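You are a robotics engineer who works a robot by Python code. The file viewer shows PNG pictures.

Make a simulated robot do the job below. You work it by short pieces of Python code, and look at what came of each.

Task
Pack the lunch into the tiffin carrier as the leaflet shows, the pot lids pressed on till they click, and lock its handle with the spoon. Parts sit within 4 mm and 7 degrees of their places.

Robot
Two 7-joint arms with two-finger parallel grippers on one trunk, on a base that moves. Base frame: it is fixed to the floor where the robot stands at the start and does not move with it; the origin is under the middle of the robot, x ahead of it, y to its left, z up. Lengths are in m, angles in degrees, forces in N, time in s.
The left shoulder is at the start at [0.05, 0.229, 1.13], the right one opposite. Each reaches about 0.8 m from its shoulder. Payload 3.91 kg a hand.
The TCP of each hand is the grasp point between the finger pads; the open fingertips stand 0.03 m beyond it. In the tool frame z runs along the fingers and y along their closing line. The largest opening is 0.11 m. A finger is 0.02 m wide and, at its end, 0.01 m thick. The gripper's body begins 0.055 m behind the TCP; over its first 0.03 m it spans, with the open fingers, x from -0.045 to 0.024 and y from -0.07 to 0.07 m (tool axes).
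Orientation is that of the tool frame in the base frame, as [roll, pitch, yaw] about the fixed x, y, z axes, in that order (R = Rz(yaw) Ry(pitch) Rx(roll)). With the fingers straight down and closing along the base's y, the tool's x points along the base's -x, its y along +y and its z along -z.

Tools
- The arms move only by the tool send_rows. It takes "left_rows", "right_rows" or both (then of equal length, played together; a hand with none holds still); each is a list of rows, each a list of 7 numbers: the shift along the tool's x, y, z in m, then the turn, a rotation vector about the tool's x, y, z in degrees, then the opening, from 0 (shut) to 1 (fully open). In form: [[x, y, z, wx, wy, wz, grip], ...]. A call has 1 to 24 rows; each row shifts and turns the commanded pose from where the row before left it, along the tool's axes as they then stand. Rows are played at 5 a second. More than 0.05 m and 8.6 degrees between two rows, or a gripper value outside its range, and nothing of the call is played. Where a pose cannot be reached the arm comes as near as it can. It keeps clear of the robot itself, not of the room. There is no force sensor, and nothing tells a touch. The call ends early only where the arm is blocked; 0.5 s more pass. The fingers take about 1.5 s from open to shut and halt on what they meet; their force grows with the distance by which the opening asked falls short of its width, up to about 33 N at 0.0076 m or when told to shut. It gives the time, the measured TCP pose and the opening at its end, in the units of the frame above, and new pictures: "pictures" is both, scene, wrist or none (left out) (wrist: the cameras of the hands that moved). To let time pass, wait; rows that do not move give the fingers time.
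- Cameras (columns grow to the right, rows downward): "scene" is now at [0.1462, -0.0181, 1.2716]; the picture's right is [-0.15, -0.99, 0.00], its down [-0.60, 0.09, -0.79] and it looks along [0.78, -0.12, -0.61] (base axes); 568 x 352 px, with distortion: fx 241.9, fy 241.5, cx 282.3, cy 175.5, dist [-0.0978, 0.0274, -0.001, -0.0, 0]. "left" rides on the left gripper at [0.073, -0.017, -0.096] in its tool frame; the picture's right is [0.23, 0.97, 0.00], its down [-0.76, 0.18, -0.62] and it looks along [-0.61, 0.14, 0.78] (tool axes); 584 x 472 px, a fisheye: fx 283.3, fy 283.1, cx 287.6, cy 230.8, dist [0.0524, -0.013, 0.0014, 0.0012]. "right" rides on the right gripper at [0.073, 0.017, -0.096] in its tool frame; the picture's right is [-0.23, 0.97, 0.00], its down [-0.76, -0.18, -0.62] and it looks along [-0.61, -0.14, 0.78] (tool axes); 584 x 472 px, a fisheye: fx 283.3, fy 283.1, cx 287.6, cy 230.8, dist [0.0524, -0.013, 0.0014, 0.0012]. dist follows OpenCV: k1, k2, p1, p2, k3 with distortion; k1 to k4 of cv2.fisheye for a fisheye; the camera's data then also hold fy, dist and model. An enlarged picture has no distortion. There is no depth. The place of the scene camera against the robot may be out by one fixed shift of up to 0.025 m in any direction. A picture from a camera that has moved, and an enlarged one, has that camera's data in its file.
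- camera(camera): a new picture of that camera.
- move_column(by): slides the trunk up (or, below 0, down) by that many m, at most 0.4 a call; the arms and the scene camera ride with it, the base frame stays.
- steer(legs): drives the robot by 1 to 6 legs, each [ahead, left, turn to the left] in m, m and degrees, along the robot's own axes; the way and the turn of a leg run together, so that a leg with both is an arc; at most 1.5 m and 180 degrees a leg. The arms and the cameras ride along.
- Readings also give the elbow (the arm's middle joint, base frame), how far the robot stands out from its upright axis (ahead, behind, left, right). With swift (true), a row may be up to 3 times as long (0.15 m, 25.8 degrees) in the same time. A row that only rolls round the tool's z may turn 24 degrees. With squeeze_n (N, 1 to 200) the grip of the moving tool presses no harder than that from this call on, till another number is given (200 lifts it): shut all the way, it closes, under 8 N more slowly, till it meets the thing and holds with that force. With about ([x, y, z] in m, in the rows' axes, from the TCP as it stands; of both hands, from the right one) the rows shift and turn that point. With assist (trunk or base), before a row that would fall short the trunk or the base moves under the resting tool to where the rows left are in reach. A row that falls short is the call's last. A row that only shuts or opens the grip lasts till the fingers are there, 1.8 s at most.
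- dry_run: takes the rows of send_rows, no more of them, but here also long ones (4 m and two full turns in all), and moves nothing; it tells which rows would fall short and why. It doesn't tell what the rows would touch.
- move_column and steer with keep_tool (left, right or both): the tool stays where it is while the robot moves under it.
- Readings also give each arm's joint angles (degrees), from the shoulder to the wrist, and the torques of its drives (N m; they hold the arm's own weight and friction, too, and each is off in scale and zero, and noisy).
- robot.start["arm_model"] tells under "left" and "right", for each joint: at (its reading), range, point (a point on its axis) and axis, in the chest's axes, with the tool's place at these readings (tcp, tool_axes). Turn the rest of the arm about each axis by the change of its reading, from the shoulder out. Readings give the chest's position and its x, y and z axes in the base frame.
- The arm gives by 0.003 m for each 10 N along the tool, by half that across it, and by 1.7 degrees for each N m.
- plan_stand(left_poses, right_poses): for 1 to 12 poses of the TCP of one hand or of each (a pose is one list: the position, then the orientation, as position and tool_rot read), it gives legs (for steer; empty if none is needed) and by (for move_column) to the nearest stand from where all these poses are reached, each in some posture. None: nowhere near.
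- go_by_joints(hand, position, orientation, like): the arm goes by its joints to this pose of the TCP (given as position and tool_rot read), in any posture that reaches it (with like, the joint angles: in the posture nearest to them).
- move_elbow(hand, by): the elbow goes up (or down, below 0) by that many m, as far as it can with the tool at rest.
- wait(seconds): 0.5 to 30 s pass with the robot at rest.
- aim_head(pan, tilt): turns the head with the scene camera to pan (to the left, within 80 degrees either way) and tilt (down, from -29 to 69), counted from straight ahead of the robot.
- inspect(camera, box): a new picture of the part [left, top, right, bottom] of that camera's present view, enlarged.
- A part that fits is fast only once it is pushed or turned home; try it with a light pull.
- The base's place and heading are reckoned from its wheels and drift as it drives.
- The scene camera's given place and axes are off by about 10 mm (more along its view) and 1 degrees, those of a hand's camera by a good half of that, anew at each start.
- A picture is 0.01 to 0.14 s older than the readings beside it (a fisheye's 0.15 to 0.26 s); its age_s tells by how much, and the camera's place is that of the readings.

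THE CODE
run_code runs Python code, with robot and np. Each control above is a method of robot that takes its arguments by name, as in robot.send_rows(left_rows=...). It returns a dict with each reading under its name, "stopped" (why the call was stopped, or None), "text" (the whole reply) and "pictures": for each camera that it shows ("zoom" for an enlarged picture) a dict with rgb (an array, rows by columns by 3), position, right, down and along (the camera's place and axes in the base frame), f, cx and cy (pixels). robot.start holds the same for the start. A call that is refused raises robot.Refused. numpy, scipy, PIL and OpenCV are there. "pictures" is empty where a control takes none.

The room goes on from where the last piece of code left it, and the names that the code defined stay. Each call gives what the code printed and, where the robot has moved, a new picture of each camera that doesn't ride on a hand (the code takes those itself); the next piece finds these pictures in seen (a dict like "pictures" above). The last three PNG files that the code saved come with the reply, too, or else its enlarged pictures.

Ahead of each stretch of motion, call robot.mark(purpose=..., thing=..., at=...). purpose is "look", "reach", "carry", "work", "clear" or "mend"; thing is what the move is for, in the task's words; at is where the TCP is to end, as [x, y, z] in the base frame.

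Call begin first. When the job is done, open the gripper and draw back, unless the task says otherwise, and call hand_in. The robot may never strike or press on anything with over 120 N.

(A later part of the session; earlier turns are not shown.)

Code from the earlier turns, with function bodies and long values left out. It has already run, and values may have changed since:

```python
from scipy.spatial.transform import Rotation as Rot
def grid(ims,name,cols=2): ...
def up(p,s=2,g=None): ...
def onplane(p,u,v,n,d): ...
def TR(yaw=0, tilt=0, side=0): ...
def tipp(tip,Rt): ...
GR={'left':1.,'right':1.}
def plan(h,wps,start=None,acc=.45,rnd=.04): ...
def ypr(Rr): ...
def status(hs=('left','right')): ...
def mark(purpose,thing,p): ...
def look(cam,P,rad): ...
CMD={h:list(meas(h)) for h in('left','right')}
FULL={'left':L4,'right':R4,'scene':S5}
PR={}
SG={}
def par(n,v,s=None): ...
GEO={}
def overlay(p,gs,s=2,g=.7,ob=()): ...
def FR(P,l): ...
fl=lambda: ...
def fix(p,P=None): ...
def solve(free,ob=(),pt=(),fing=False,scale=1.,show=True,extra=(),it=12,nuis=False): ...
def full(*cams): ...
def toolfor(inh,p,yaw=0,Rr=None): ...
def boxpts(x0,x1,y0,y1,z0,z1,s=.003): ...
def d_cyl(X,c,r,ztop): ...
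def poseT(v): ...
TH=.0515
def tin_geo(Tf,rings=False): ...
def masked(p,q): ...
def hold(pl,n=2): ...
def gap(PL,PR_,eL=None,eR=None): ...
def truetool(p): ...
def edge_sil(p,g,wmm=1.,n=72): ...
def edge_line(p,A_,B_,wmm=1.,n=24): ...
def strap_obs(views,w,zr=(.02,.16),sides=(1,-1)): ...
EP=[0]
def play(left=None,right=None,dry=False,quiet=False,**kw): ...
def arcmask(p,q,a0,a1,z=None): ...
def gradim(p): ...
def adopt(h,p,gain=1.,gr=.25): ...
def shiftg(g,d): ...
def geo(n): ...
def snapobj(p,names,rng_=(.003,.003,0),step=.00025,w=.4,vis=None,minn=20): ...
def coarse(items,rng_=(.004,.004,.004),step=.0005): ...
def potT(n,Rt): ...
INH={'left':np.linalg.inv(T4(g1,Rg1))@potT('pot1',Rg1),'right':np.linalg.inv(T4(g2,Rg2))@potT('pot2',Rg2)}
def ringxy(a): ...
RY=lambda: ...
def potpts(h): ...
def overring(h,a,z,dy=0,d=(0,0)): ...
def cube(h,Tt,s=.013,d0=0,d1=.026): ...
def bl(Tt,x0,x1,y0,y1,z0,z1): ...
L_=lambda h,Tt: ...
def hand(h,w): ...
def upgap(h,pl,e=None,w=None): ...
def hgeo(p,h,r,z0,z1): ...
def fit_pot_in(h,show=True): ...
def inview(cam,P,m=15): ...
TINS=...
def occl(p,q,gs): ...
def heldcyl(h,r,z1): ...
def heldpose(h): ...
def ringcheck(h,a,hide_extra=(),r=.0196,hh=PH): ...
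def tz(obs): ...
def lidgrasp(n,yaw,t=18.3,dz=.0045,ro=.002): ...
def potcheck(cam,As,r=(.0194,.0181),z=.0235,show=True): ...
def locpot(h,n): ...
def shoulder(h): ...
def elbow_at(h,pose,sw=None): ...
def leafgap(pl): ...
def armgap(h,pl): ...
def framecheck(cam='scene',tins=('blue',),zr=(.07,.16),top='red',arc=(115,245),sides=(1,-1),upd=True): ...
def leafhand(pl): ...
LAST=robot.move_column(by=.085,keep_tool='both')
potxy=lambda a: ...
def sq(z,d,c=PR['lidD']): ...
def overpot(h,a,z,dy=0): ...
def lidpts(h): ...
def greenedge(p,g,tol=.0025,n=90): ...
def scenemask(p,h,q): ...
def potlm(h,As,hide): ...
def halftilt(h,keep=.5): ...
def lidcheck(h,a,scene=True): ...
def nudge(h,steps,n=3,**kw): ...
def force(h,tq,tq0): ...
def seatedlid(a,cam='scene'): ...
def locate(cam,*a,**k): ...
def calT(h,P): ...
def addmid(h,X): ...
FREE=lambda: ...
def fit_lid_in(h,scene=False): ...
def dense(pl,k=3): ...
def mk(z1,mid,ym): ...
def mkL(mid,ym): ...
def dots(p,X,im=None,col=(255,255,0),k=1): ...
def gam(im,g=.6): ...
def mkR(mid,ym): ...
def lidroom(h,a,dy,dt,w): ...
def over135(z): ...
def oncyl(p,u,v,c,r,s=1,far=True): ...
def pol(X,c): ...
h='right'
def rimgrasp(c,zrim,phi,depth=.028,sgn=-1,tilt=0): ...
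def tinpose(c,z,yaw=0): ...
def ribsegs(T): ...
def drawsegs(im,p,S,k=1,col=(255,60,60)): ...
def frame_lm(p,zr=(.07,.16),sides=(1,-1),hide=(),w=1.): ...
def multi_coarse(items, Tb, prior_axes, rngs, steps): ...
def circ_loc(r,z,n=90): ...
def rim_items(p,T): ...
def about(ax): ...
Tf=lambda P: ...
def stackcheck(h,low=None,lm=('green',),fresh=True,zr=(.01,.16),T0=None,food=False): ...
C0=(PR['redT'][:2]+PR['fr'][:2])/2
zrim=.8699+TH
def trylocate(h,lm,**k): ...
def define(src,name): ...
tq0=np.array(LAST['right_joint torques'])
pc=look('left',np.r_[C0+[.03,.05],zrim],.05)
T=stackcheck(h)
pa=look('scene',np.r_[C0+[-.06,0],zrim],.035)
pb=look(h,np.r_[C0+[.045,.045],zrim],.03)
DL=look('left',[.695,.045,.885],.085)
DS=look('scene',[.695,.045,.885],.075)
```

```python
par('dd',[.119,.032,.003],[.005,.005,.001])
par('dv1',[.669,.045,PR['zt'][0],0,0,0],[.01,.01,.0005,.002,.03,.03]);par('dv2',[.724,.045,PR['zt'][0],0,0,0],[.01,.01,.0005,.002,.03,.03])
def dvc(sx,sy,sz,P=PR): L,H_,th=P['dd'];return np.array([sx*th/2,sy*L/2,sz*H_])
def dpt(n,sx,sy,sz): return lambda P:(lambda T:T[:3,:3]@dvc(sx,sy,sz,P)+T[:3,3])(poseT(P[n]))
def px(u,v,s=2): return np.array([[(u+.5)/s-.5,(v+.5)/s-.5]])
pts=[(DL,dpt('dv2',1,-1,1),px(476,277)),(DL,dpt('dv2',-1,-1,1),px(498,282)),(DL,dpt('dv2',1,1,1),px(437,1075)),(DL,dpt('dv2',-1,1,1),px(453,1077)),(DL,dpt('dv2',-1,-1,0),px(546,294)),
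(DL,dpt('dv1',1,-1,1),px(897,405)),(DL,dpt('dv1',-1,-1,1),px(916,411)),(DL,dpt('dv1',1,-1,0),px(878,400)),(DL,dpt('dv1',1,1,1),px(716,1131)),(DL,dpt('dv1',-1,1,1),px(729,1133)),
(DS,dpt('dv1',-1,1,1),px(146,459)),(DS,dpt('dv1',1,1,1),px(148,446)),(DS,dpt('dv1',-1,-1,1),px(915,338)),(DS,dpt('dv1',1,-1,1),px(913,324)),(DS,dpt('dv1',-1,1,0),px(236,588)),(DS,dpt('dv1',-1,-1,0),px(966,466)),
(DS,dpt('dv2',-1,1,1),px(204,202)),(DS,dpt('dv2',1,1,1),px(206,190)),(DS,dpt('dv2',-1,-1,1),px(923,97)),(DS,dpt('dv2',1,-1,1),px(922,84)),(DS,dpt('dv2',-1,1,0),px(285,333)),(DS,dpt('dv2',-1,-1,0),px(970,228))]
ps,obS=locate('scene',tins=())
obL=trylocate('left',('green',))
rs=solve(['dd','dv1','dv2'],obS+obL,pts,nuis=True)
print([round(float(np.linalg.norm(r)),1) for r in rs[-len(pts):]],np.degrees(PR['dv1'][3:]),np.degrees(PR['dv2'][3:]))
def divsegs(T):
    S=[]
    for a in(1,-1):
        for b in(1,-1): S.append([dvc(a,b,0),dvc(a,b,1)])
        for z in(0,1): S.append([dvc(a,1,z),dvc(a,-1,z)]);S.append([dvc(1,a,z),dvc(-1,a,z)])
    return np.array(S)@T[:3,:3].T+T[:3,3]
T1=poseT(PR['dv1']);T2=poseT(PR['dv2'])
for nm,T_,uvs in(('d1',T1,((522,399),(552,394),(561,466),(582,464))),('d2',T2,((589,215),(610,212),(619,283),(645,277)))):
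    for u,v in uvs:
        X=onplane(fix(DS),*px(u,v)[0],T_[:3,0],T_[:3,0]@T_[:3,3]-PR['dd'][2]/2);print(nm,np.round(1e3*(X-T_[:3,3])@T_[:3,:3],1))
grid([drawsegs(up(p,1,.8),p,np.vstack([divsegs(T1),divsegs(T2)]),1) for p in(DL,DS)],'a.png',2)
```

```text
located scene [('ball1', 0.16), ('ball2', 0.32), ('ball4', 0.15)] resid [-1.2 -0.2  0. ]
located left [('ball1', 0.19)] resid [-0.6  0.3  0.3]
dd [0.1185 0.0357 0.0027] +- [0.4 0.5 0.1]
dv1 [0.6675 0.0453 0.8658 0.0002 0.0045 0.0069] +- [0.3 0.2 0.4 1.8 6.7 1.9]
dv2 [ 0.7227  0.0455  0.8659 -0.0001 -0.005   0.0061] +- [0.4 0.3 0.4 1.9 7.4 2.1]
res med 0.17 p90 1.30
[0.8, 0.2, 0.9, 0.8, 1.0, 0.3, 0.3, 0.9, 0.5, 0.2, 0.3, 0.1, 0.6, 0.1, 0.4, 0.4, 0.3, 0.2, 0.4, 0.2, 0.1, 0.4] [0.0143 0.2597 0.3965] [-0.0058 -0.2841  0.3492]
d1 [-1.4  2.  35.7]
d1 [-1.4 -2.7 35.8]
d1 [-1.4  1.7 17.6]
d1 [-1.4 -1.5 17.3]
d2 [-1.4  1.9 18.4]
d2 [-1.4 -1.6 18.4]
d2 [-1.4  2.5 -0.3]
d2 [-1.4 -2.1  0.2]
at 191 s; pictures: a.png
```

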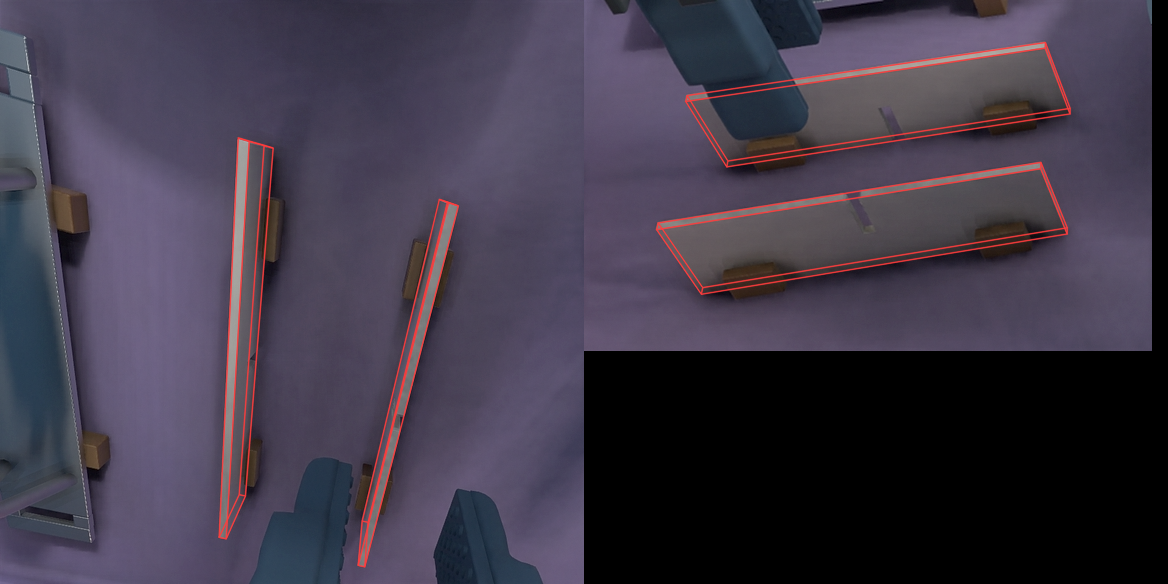

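```python
h='right';p0,R0=CMD[h];p0=p0+[0,0,.002]
wait_p=np.array([.73,-.32,1.07]);wait_R=TR(-45,6)
g0=GR[h];GR[h]=.016/.11
plR=plan(h,[(p0+[0,0,.045],R0,.016,.10,.008),(np.array([.68,-.24,1.065]),TR(-90,2),.03,.22,.04),(wait_p,wait_R,.05,.22)],start=(p0,R0));GR[h]=g0
print(upgap(h,dense(plR,2)),gap([(CMD['left'][0],CMD['left'][1],GR['left'])],plR),leafgap(plR),elbow_at(h,plR[-1]))
mark('clear','blue tin',wait_p)
play(right=[(p0,R0,0.),(p0,R0,.016/.11)],quiet=True)
play(right=hold(plR,2))
GEO['blueO']=lambda P:tin_geo(lambda Q:poseT(Q['blueT']))['o'](P);GEO['blueIn']=lambda P:tin_geo(lambda Q:poseT(Q['blueT']))['i'](P)
TINS.pop('red',None);TINS['blue']=(['blueO','blueIn'],lambda:PR['blueT'][:3]+[0,0,TH])
full('scene')
pS=look('scene',FR(PR,[0.0,0,.10]),.125);p3=look('scene',FR(PR,[0,0,.02]),.08);p1=look('scene',PR['blueT'][:3]+[0,0,.035],.075)
ps,ob=locate('scene',tins=('green',))
def flm(pS,p3,w,zr=(.11,.16)):
    o=[x for x in strap_obs([pS],w,zr) if len(x[2])>4];q=arcmask(p3,edge_sil(p3,GEO['flange'](PR),w),115,245)
    return o+([(p3,'flange',q)] if len(q)>6 else [])
SG['fr']=(PR['fr'].copy(),np.array([.001,.001,.0001,.005]))
old=PR['fr'].copy()
for w in(1.5,.6): fo=flm(pS,p3,w);ot=snapobj(p1,['blueO','blueIn']);rs=solve(['fr','blueT'],ob+fo+ot,nuis=True,show=False)
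print(PR['fr'],np.round(1e3*(PR['fr']-old),1),PR['blueT'])
grid([drawsegs(overlay(p1,['blueO','blueIn']+fl(),2,ob=ot),p1,ribsegs(poseT(PR['blueT'])),2)],'a.png',1)
```

```text
[16, 17, 22, 29, 37, 41, 44, 55, 65, 75, 84, 88, 92, 97, 102, 108, 115, 122, 130, 138, 146, 148, 147, 147, 147] [51, 55, 62, 74, 93, 109, 120, 130, 140, 152, 165, 176, 181] [171, 181, 188, 191, 195, 197, 195, 192, 190, 186, 183, 181, 181] (array([ 0.489 , -0.5001,  1.2938]), array([ 0.716, -0.306,  1.259]), np.float64(0.47316861837933605))
["right joints allow a turn about the tool's z of: [160.0, -170.0]"]
["right joints allow a turn about the tool's z of: [260.0, -80.0]"]
right [ 0.73   -0.3198  1.0688] [-45.11   6.1    0.1 ] err mm [-0.   0.2 -1.2] deg [-0.14 -0.   -0.11] open 0.0497 q [102.7, 54.0, -105.4, 86.3, -88.3, 85.7, -89.5] elb [ 0.4896 -0.5067  1.2795]
located scene [('green', 0.07), ('greenI', 0.09), ('ball1', 0.12), ('ball2', 0.28), ('ball3', 0.12), ('ball4', 0.21)] resid [-1.7  0.  -0.5]
[ 0.5529 -0.1672  0.8658 -0.0008] [-0.1  0.4  0.  -4.2] [ 0.5522 -0.1671  0.9162 -0.     -0.0008 -0.0023]
at 195 s; pictures: scene, a.png
```

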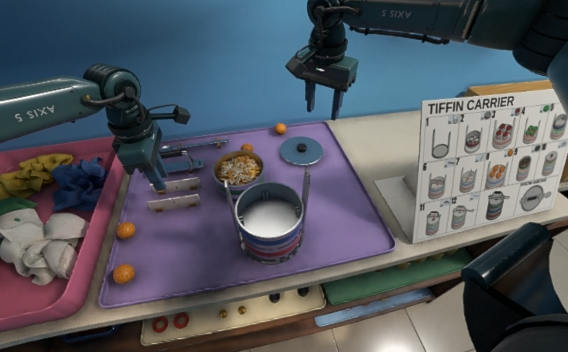

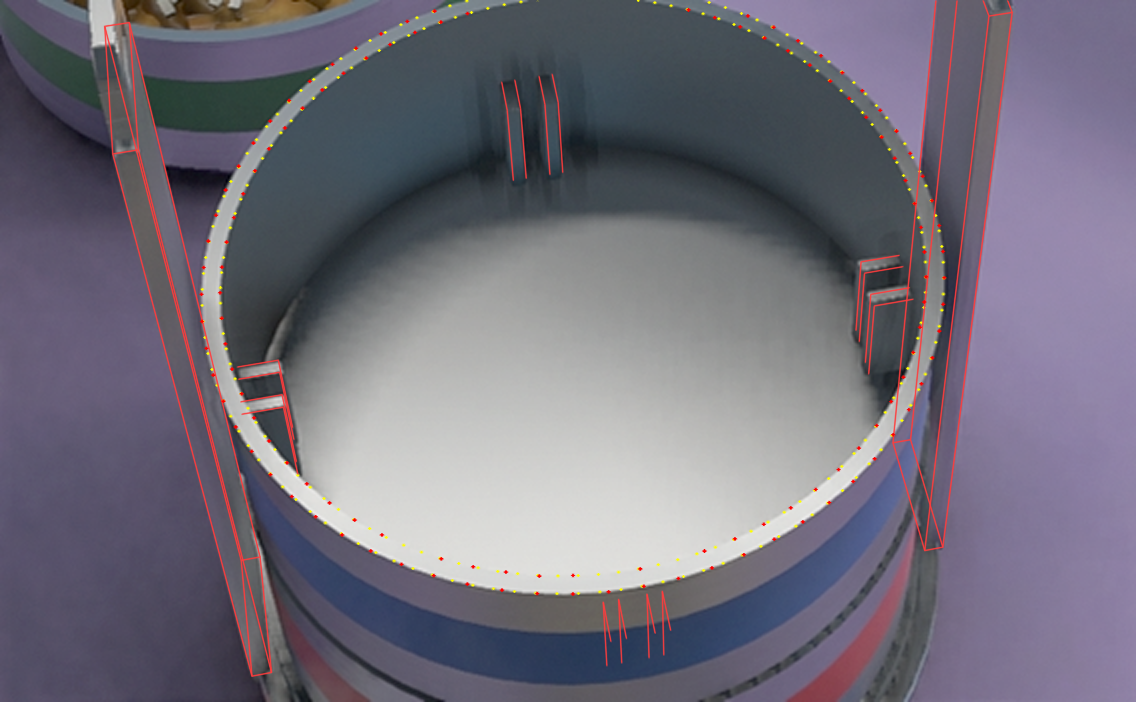

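```python
T1=poseT(PR['dv1']);DH=PR['dd'][1]
gR=TR(90+np.degrees(PR['dv1'][5]),0);gp=tipp(T1[:3,3]+[0,0,DH-.016],gR);print(gp,CMD['left'][0],truetool(FULL['left'])[:3,3])
mark('reach','divider',gp)
z0=shoulder('left')[2]
LAST=robot.move_column(by=-.06);EP[0]+=1;print(LAST['stopped'],shoulder('left'),shoulder('right'))
dz=shoulder('left')[2]-z0
for hh in('left','right'): CMD[hh][0]=CMD[hh][0]+[0,0,dz]
status()
h='left';full(h)
def divobs(p,Tf,w,which=None):
    ob=[];T=Tf(PR);f=fix(p);oc=(f['position']-T[:3,3])@T[:3,:3]
    sx=1 if oc[0]>0 else -1
    E=[((1,1,1),(1,-1,1)),((-1,1,1),(-1,-1,1)),((1,1,1),(-1,1,1)),((1,-1,1),(-1,-1,1))]
    if abs(oc[0])>.012: E+=[((sx,1,0),(sx,-1,0)),((sx,1,0),(sx,1,1)),((sx,-1,0),(sx,-1,1))]
    for i,(a,b) in enumerate(E):
        if which is not None and i not in which: continue
        fn=lambda P,a=a,b=b:(lambda T:('l',T[:3,:3]@dvc(*a,P)+T[:3,3],T[:3,:3]@dvc(*b,P)+T[:3,3]))(Tf(P))
        g=fn(PR);q=edge_line(p,g[1],g[2],w,n=30 if i in(0,1,4) else 6 if i<4 else 12);q=masked(p,q) if 'open' in p and len(q) else q
        if len(q)>2: ob.append((p,fn,q))
    return ob
p=look(h,[.685,.03,.895],.06)
grid([FULL[h]['rgb'],drawsegs(up(p,1,.8),p,np.vstack([divsegs(T1),divsegs(poseT(PR['dv2']))]),1)],'a.png',2)
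```

```text
[0.6675 0.0453 0.9155] [0.669 0.05  0.985] [0.6676 0.0493 0.9863]
None [0.1323 0.1267 1.1784] [ 0.2431 -0.3177  1.1784]
left [0.6685 0.049  0.928 ] [90.3 -0.1  0.1] err mm [-0.5 -1.   3.5] deg [-0.1 -0.1  0.3] open 0.0247 q [89.8, 7.3, -102.5, 61.7, -84.1, 78.8, -49.9] elb [0.4283 0.2221 1.17  ]
right [ 0.7278 -0.3202  1.01  ] [-45.31   6.2    0.1 ] err mm [-2.2 -0.2  0.5] deg [-0.21 -0.07 -0.31] open 0.0497 q [104.1, 53.8, -107.0, 86.3, -87.5, 85.3, -89.4] elb [ 0.4867 -0.5028  1.2217]
at 196 s; pictures: scene, a.png
```

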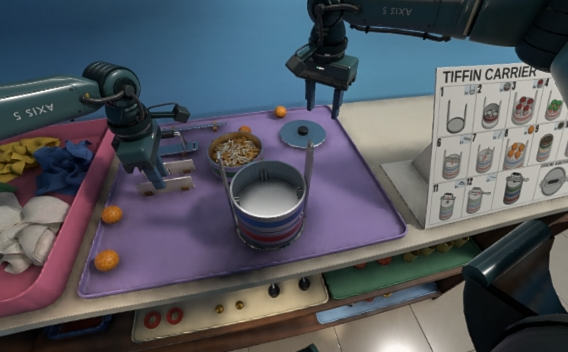

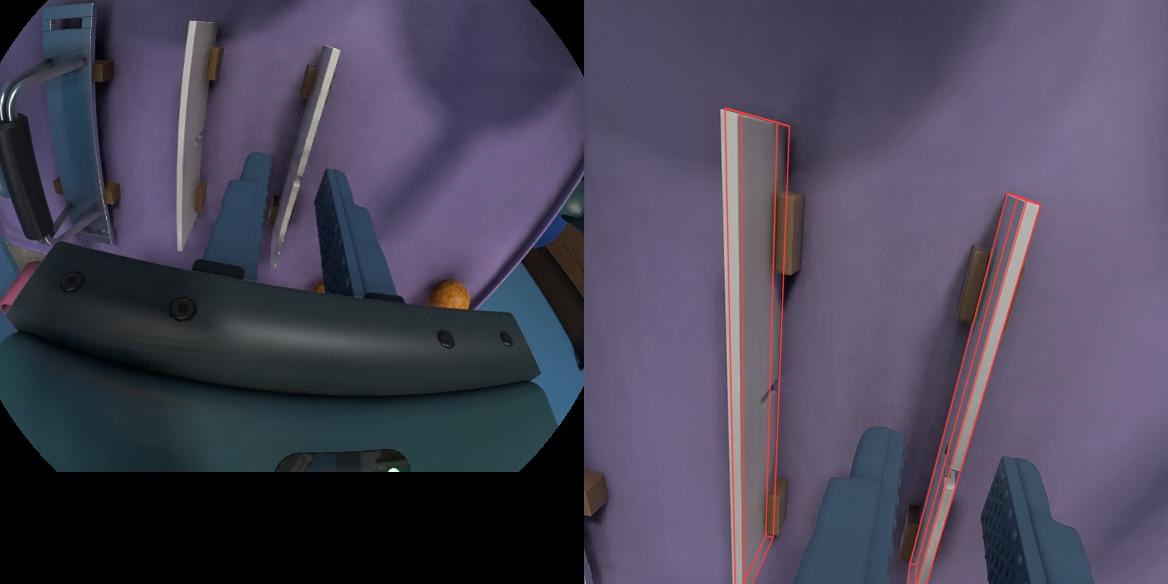

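```python
DL2=look(h,[.69,.035,.895],.075);trylocate(h,())
for w in(1.0,.6,.4):
    ob=sum([divobs(q,lambda P,n=n:poseT(P[n]),w) for q in(DL,DL2,DS) for n in('dv1','dv2')],[])
    rs=solve(['dd','dv1','dv2'],ob+obS+obL,pts,nuis=True,show=(w==.4))
T1=poseT(PR['dv1']);T2=poseT(PR['dv2']);DH=PR['dd'][1];print(np.degrees(PR['dv1'][3:]),np.degrees(PR['dv2'][3:]))
grid([drawsegs(overlay(q,[],1,ob=ob),q,np.vstack([divsegs(T1),divsegs(T2)]),1) for q in(DL,DL2,DS)],'a.png',3)
print(np.round(1e3*(truetool(FULL[h])[:3,3]-CMD[h][0]),1),ypr(truetool(FULL[h])[:3,:3]))
```

```text
no landmark for left
dd [0.1187 0.0356 0.0029] +- [0.2 0.2 0. ]
dv1 [ 0.6676  0.0452  0.866  -0.0003  0.0058  0.0055] +- [0.2 0.2 0.2 1.4 1.6 0.9]
dv2 [ 0.7228  0.0456  0.866   0.0001 -0.0043  0.0058] +- [0.3 0.2 0.3 1.4 2.  1. ]
res med 0.16 p90 0.62
[-0.0155  0.331   0.316 ] [ 0.0029 -0.2451  0.3318]
[-0.7 -0.9  0.7] [90.22 -0.11  0.09]
at 196 s; pictures: a.png
```

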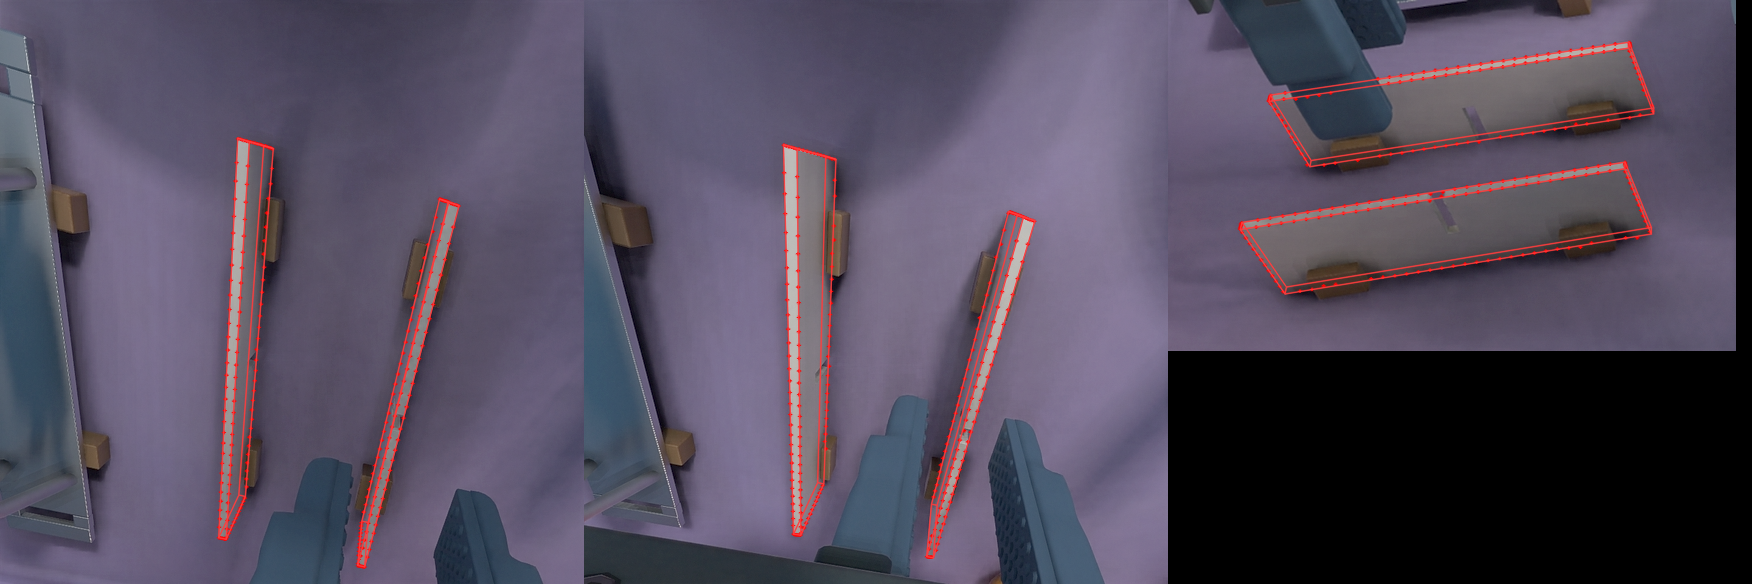

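```python
adopt(h,FULL[h],.8,.3)
gR=TR(90+np.degrees(PR['dv1'][5]),0);gp=tipp(T1[:3,3]+[0,0,DH-.016],gR)
pl=plan(h,[(gp,gR,.013,.04)]);play(left=pl+[pl[-1],(gp,gR,0.),(gp,gR,0.)])
full(h);D3=look(h,[.69,.035,.895],.075)
ob2=divobs(D3,lambda P:poseT(P['dv2']),1.5);solve([],ob2,nuis=True,show=False);ob2=divobs(D3,lambda P:poseT(P['dv2']),.6);solve([],ob2,nuis=True,show=False)
par('obj',np.zeros(6),[.001,.0004,.0002,.002,.01,.01]);Tf=lambda P:T1@poseT(P['obj'])
for w in(1.2,.5): o1=divobs(D3,Tf,w);solve(['obj'],o1+ob2,nuis=True,show=False)
print(np.round(1e3*PR['obj'],1));INH[h]=np.linalg.inv(truetool(FULL[h]))@Tf(PR);print(np.round(1e3*INH[h][:3,3],1),np.round(INH[h][:3,:3],3))
def divpts(h): X=boxpts(-.0015,.0015,-.0594,.0594,0,.0357,.003);return X@INH[h][:3,:3].T+INH[h][:3,3]
B=PR['blueT'];by=np.degrees(B[5]);ZR=B[2]+TH;ZF=B[2]+.0065
def divpose(c,z,yaw): return toolfor(INH['left'],np.r_[c[:2],z],yaw)
p0,R0=CMD[h]
w=[(p0+[0,0,.03],R0,None,.08,.01),divpose([.66,.0],.975,by)+(None,.2,.04),divpose([.64,-.13],.985,by)+(None,.22,.04),divpose(B[:2]+[.045,0],.982,by)+(None,.16,.02),divpose(B[:2],.979,by)+(None,.08,.006),divpose(B[:2],ZR+.005,by)+(None,.04)]
pl=plan(h,w);print(len(pl),upgap(h,dense(pl,2),divpts(h)),armgap(h,pl),[int(1e3*d_cyl(divpts(h)@q[1].T+q[0],B,.0643,ZR)) for q in pl],gap(pl,[(CMD['right'][0],CMD['right'][1],GR['right'])]))
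play(left=pl+[divpose(B[:2],ZF,by)+(0,)],dry=True)
grid([drawsegs(overlay(D3,[],1,ob=o1+ob2),D3,np.vstack([divsegs(Tf(PR)),divsegs(T2)]),1)],'a.png',1)
```

```text
adopt left [-0.7 -0.9  0.7] [-0.11 -0.09  0.22]
["left joints allow a turn about the tool's z of: [120.0, -220.0]"]
left [0.6664 0.0427 0.9164] [90.1 -0.1  0.1] err mm [-1.2 -2.5  0.8] deg [-0.1  -0.1  -0.22] open 0.0023 q [88.8, 6.6, -102.9, 61.2, -84.7, 77.9, -49.6] elb [0.4301 0.2185 1.1664]
[ 0.   0.  -0.   2.   2.5 -0.9]
[-1.1 -0.3 50.9] [[-0.001 -1.     0.005]
 [-1.     0.001 -0.009]
 [ 0.009 -0.005 -1.   ]]
14 [121, 122, 123, 121, 117, 110, 101, 90, 81, 67, 56, 48, 47, 45, 44, 43, 46, 41, 30, 23, 17, 10, 6, 6, 6, 6, 6] [191, 196, 198, 204, 207, 197, 186, 179, 176, 174, 174, 174, 173, 168] [127, 126, 118, 101, 80, 53, 33, 25, 15, 14, 13, 12, 11, 5] [175, 168, 154, 132, 109, 77, 46, 23, 19, 38, 45, 55, 67, 68]
every row is in reach
at 198 s; pictures: scene, a.png
```

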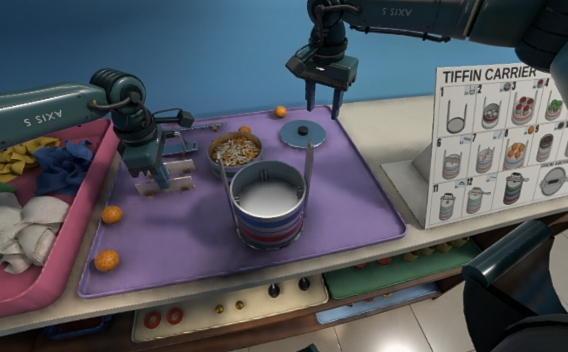

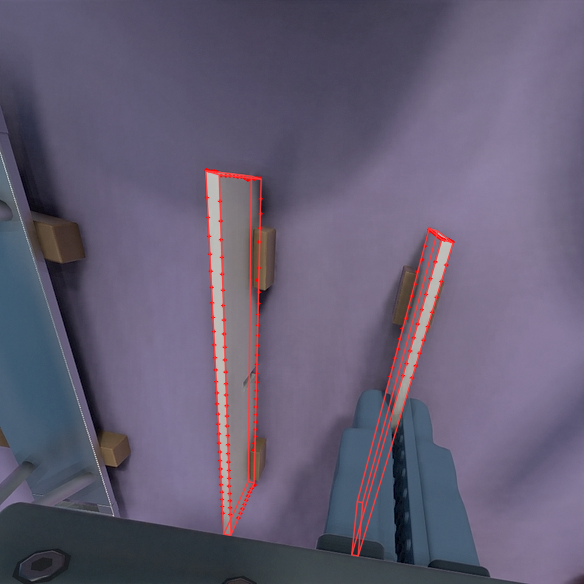

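```python
INH[h][:3,:3]=np.array([[0,-1.,0],[-1,0,0],[0,0,-1]])@Rot.from_euler('x',.003).as_matrix();INH[h][1,3]=-.0003
w=[(p0+[0,0,.03],R0,None,.08,.01),divpose([.635,.01],.975,by)+(None,.2,.04),divpose([.603,-.10],.985,by)+(None,.22,.04),divpose(B[:2]+[.04,0],.982,by)+(None,.16,.015),divpose(B[:2],.979,by)+(None,.08,.006),divpose(B[:2],ZR+.004,by)+(None,.04)]
pl=plan(h,w);print(len(pl),upgap(h,dense(pl,2),divpts(h)),[int(1e3*d_cyl(divpts(h)@q[1].T+q[0],B,.0643,ZR)) for q in pl],gap(pl,[(CMD['right'][0],CMD['right'][1],GR['right'])]))
g_=gap(pl,[(CMD['right'][0],CMD['right'][1],GR['right'])])
assert min(g_)>35
mark('carry','divider',divpose(B[:2],ZF,by)[0])
play(left=hold(pl,3))
def divcheck(h,lm=True,which=None,w0=1.5):
    full(h);full('scene');Td=heldpose(h)
    ps,ol=locate(h,tins=('blue',),use_loose=False);ps2,os_=locate('scene',tins=('blue',),use_loose=False)
    Td=heldpose(h);pw=look(h,Td[:3,3]+[0,0,.02],.07);pS=look('scene',Td[:3,3]+[0,0,.01],.07)
    par('obj',np.zeros(6),[.001,.001,.0004,.003,.005,.005]);Tf=lambda P:Td@poseT(P['obj'])
    for w in(w0,.7,.4): ow=divobs(pw,Tf,min(w,.7));oS=divobs(pS,Tf,w,which);rs=solve(['obj'],ow+oS+ol+os_,nuis=True,show=False)
    T=Tf(PR);Tb=poseT(PR['blueT']);D=np.linalg.inv(Tb)@T
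    print('obj',np.round(1e3*PR['obj'],1),'divider in tin',np.round(1e3*D[:3,3],1),np.round(Rot.from_matrix(D[:3,:3]).as_euler('xyz',degrees=True),2),'true-CMD',np.round(1e3*(truetool(FULL[h])[:3,3]-CMD[h][0]),1),[round(float(np.median(abs(r))),2) for r in rs])
    ims=[drawsegs(drawsegs(overlay(q,['blueO','blueIn'],2,ob=ow+oS),q,divsegs(T),2),q,ribsegs(Tb),2,(60,255,60)) for q in(pw,pS)]
    grid(ims[:1],'a.png',1);grid(ims[1:],'b.png',1);return T,pw,pS
T,pw,pS=divcheck(h)
```

```text
14 [121, 122, 122, 119, 116, 109, 102, 91, 80, 66, 56, 44, 30, 25, 21, 20, 27, 27, 24, 19, 14, 8, 6, 6, 6, 6, 6] [127, 126, 117, 98, 74, 41, 15, 16, 15, 14, 13, 12, 10, 3] [175, 169, 157, 140, 124, 97, 69, 49, 38, 42, 46, 56, 66, 67]
["left joints allow a turn about the tool's z of: [150.0, -200.0]"]
left [ 0.551  -0.1682  1.0228] [89.8 -0.1 -0.2] err mm [-0.8 -0.2  0.2] deg [ 0.07  0.2  -0.07] open 0.0023 q [100.4, -13.4, -94.9, 73.3, -78.1, 85.9, -18.3] elb [0.436  0.1077 1.2288]
located left [('blueO', 0.1), ('blueIn', 0.08)] resid [-1.7  0.7 -0.6]
located scene [('blueO', 0.05), ('blueIn', 0.06)] resid [-1.1 -0.3 -0.5]
obj [ 0.5 -0.2  0.6 -1.3 -1.7  0.5] divider in tin [-2.2  0.3 55.7] [ 0.08  0.11 -0.07] true-CMD [-2.6  0.4 -0.4] [0.58, 0.21, 0.34, 0.07, 0.14, 0.16, 0.08, 0.2, 0.13, 0.05, 0.26, 0.14, 0.09, 0.08, 0.1, 0.05]
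at 201 s; pictures: scene, a.png, b.png
```

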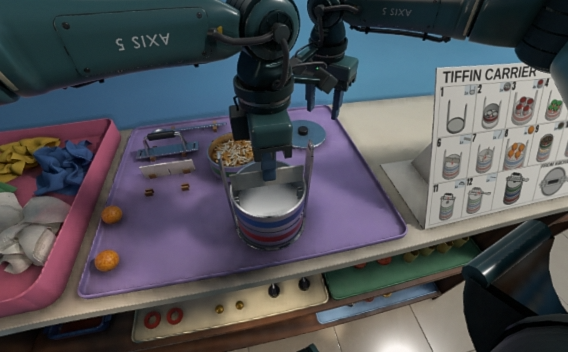

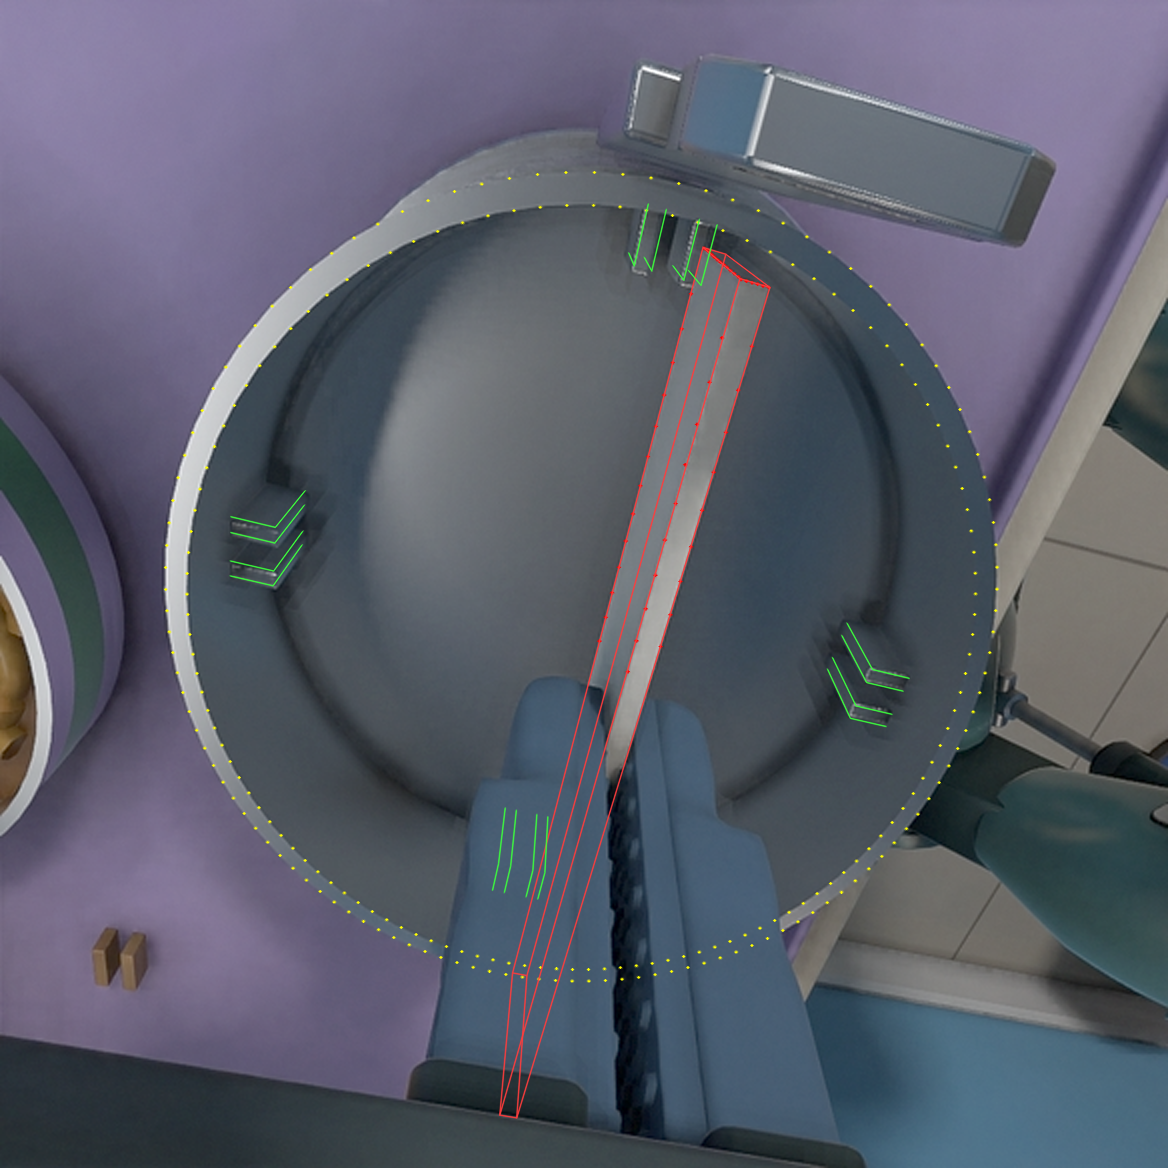

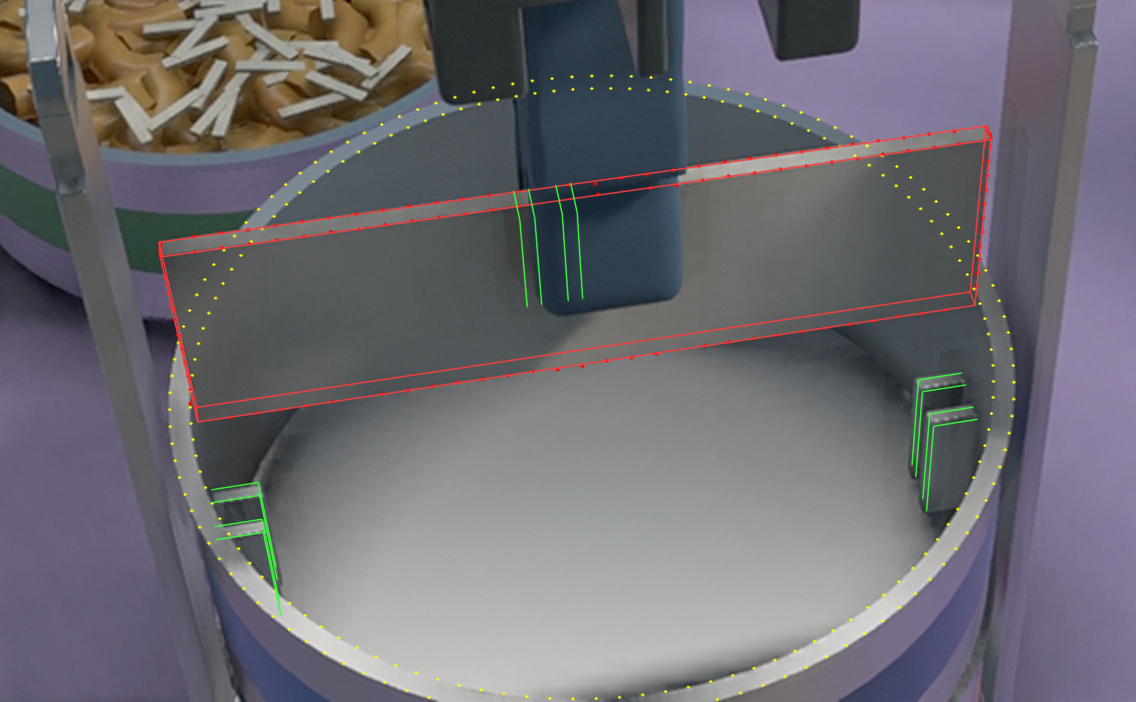

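```python
PR['blueT'][5]=np.radians(.15);B=PR['blueT'];by=.15
INH[h]=np.linalg.inv(truetool(FULL[h]))@T
adopt(h,FULL[h],.85,.5)
w=[divpose(B[:2],ZR+.002,by)+(None,.02,.001),divpose(B[:2],B[2]+.0292+.003,by)+(None,.04)]
play(left=hold(plan(h,w),3),quiet=True)
T,pw,pS=divcheck(h)
```

```text
adopt left [-2.6  0.4 -0.4] [ 0.19  0.19 -0.11]
["left joints allow a turn about the tool's z of: [150.0, -200.0]"]
located left [('blueO', 0.08), ('blueIn', 0.09)] resid [ 0.4  0.8 -0.2]
located scene [('blueO', 0.06), ('blueIn', 0.18)] resid [-1.6 -0.   0.3]
obj [ 0.   0.   0.1  0.7  1.5 -1.5] divider in tin [ 0.7 -0.9 32.6] [0.   0.1  0.14] true-CMD [ 0.6 -0.8  0.3] [0.84, 0.41, 0.4, 0.18, 0.23, 0.11, 0.07, 0.06, 0.1, 0.04, 0.19, 0.11, 0.09, 0.09, 0.08, 0.17]
at 203 s; pictures: scene, a.png, b.png
```

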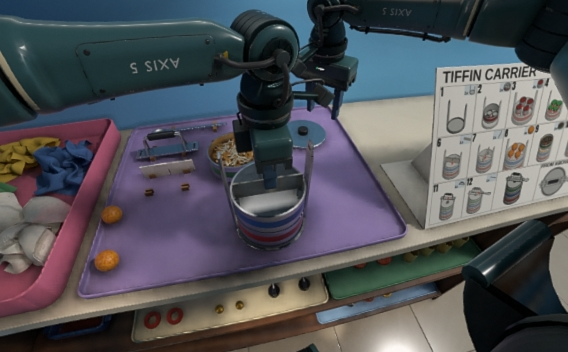

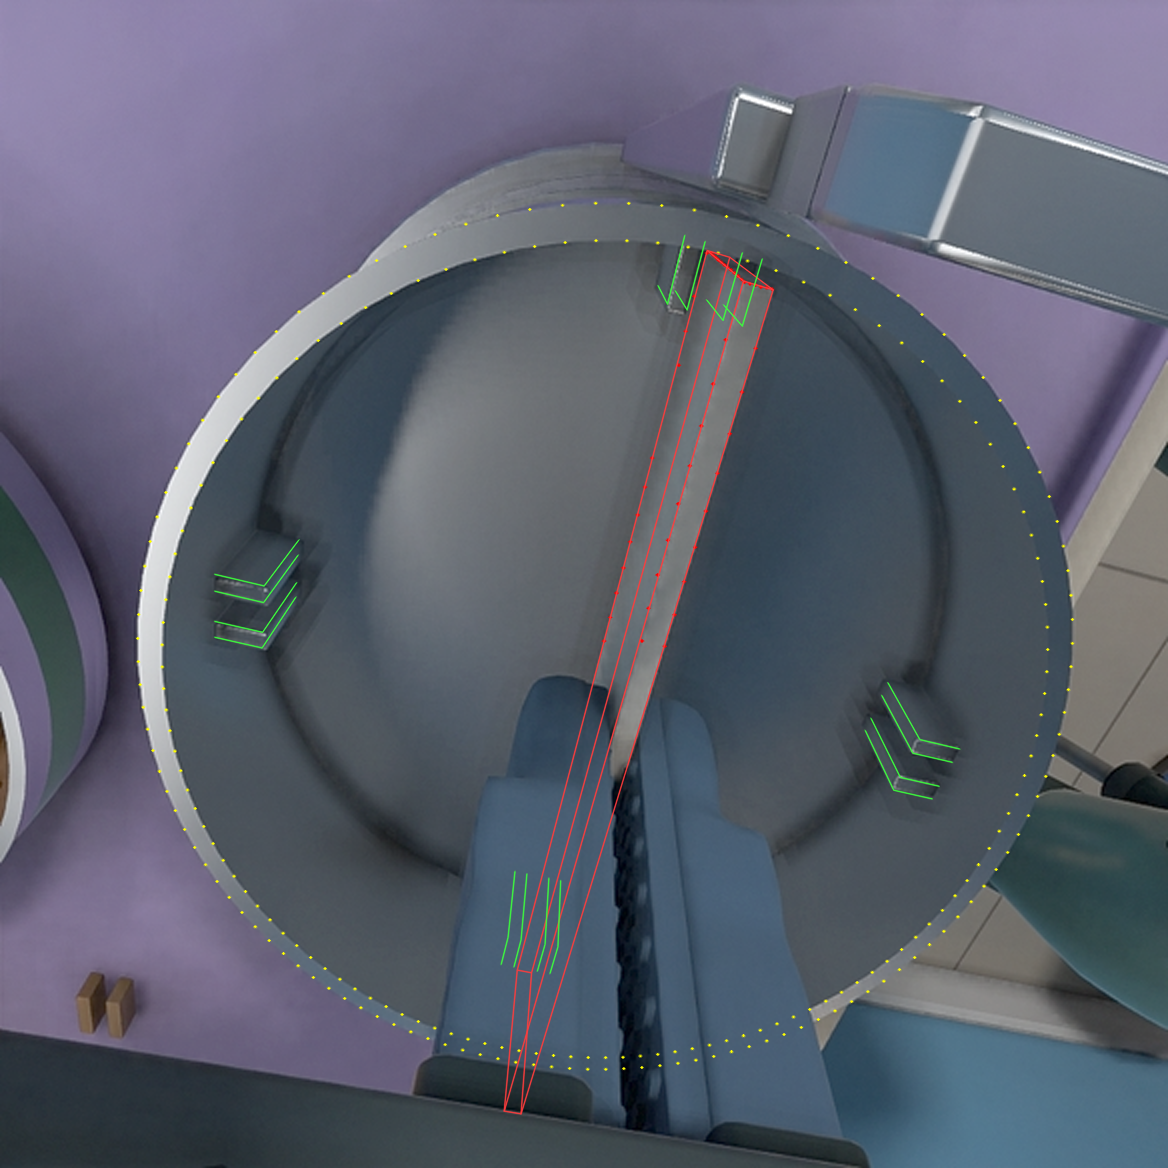

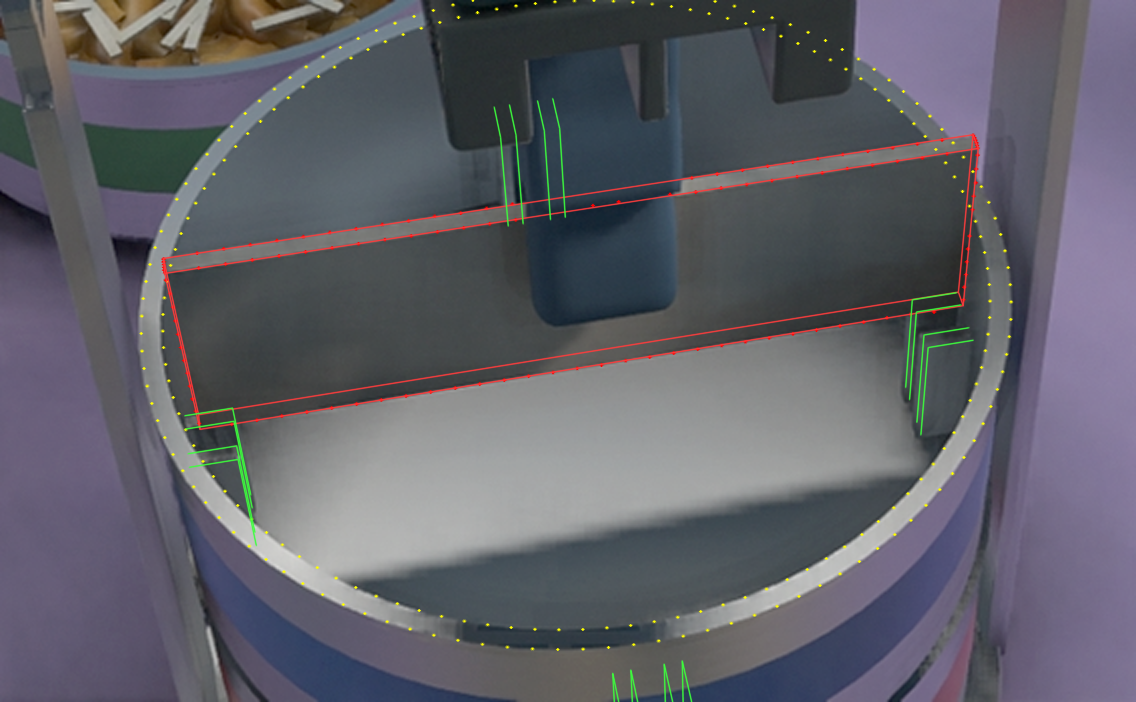

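```python
tq0=np.array(LAST['left_joint torques'])
INH[h]=np.linalg.inv(truetool(FULL[h]))@T
adopt(h,FULL[h],1,0)
d=np.r_[B[:2]-T[:2,3],0]*.85
mark('work','divider',divpose(B[:2],ZF,by)[0])
nudge(h,[(d+[0,0,-.001],.012),(d+[0,0,-.009],.015)],n=2,quiet=True)
F=force(h,LAST['left_joint torques'],tq0);print(F)
if F[2]>-3.5:
    nudge(h,[([0,0,-.0155],.025)],n=3,quiet=True);print(force(h,LAST['left_joint torques'],tq0))
T,pw,pS=divcheck(h,which=(0,1,2,3))
```

```text
adopt left [ 0.6 -0.8  0.3] [-0.03 -0.03  0.21]
["left joints allow a turn about the tool's z of: [150.0, -190.0]"]
[ 0.4 -1.  -1.2]
["left joints allow a turn about the tool's z of: [150.0, -190.0]"]
[ 0.4  0.  -0.1]
located left [('blueO', 0.1), ('blueIn', 0.08)] resid [0.1 1.  0.5]
located scene [('blueO', 0.08), ('blueIn', 0.04)] resid [-1.3 -0.2 -0.4]
obj [-0.3  0.1 -0.   0.1  6.2  0.9] divider in tin [-0.2 -0.6  9. ] [0.05 0.55 0.03] true-CMD [ 0.1 -0.5  0.9] [0.28, 0.11, 0.46, 1.26, 0.87, 0.06, 0.09, 0.55, 0.31, 0.1, 0.09, 0.11, 0.11]
at 206 s; pictures: scene, a.png, b.png
```

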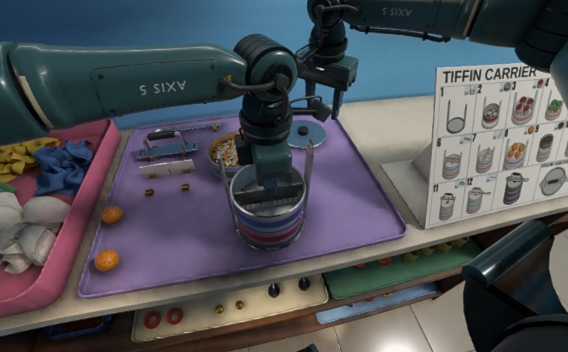

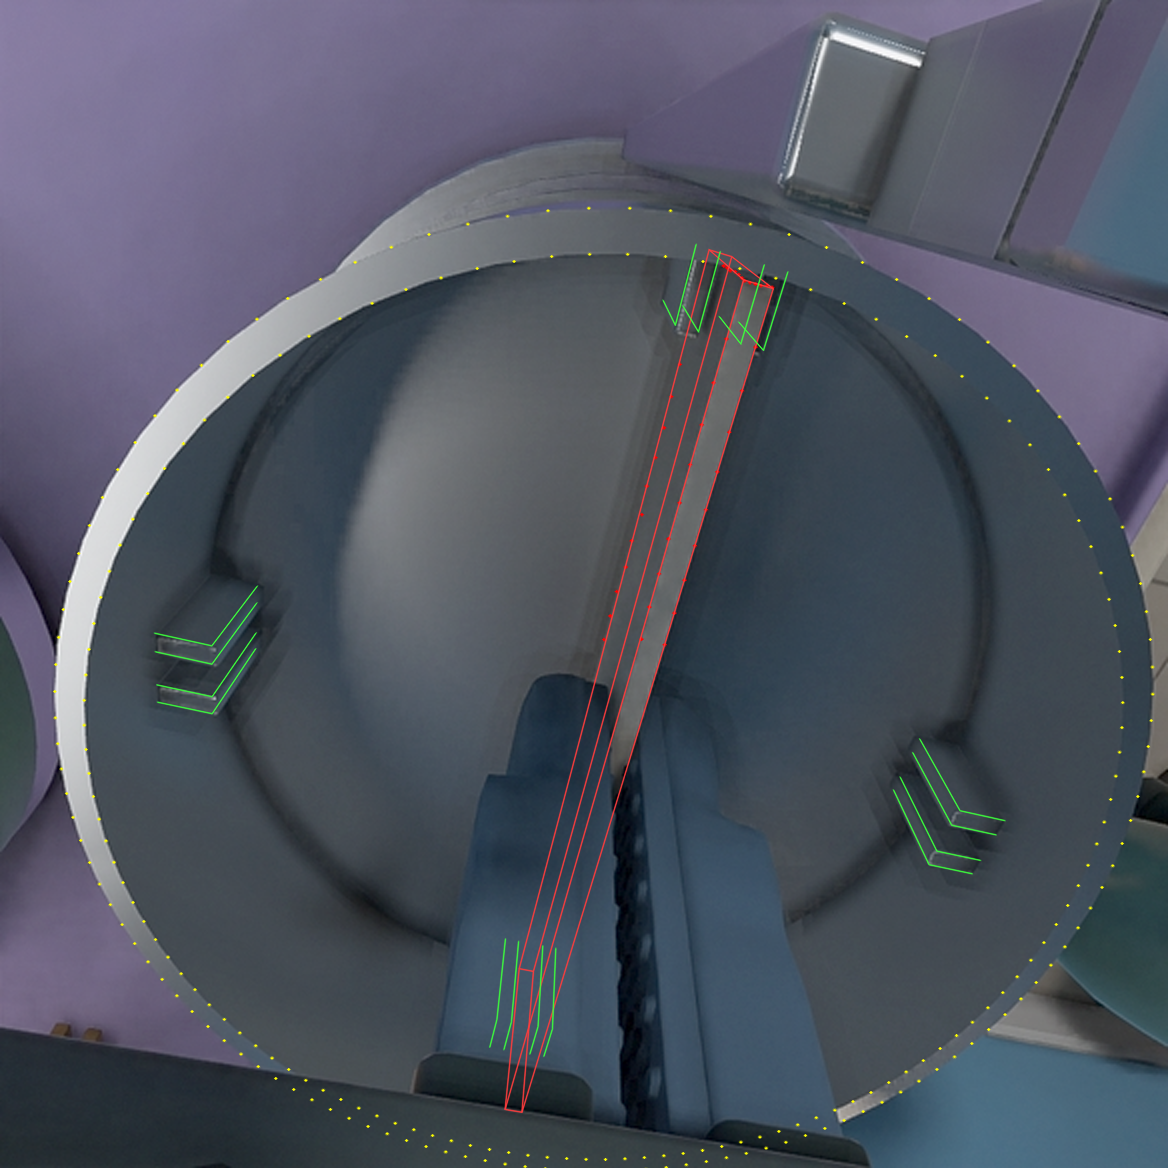

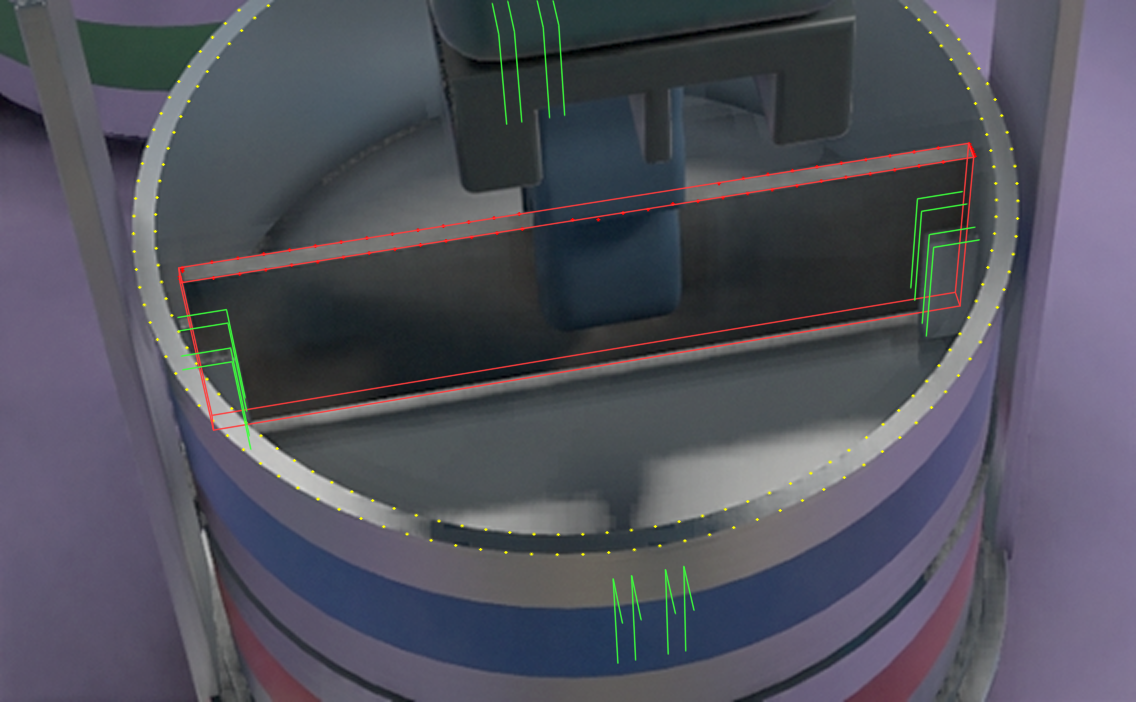

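```python
nudge(h,[([0,.0005,-.001],.012),([0,.0005,-.0038],.012)],n=2,quiet=True);print(force(h,LAST['left_joint torques'],tq0))
T,pw,pS=divcheck(h,which=(0,1,2,3),w0=1.)
```

```text
["left joints allow a turn about the tool's z of: [150.0, -190.0]"]
[ 0.5 -1.4 -2.1]
located left [('blueO', 0.14), ('blueIn', 0.13)] resid [-0.5  1.5  0.3]
located scene [('blueO', 0.07), ('blueIn', 0.04)] resid [-1.1 -0.2 -0.5]
obj [-0.1 -0.1  0.  -2.1  0.   2. ] divider in tin [-0.6  0.8  5.9] [-0.05  0.17  0.17] true-CMD [-0.5  0.5  1.6] [0.4, 0.09, 0.99, 1.34, 0.35, 0.13, 0.07, 0.87, 0.02, 0.14, 0.12, 0.07, 0.04]
at 206 s; pictures: scene, a.png, b.png
```

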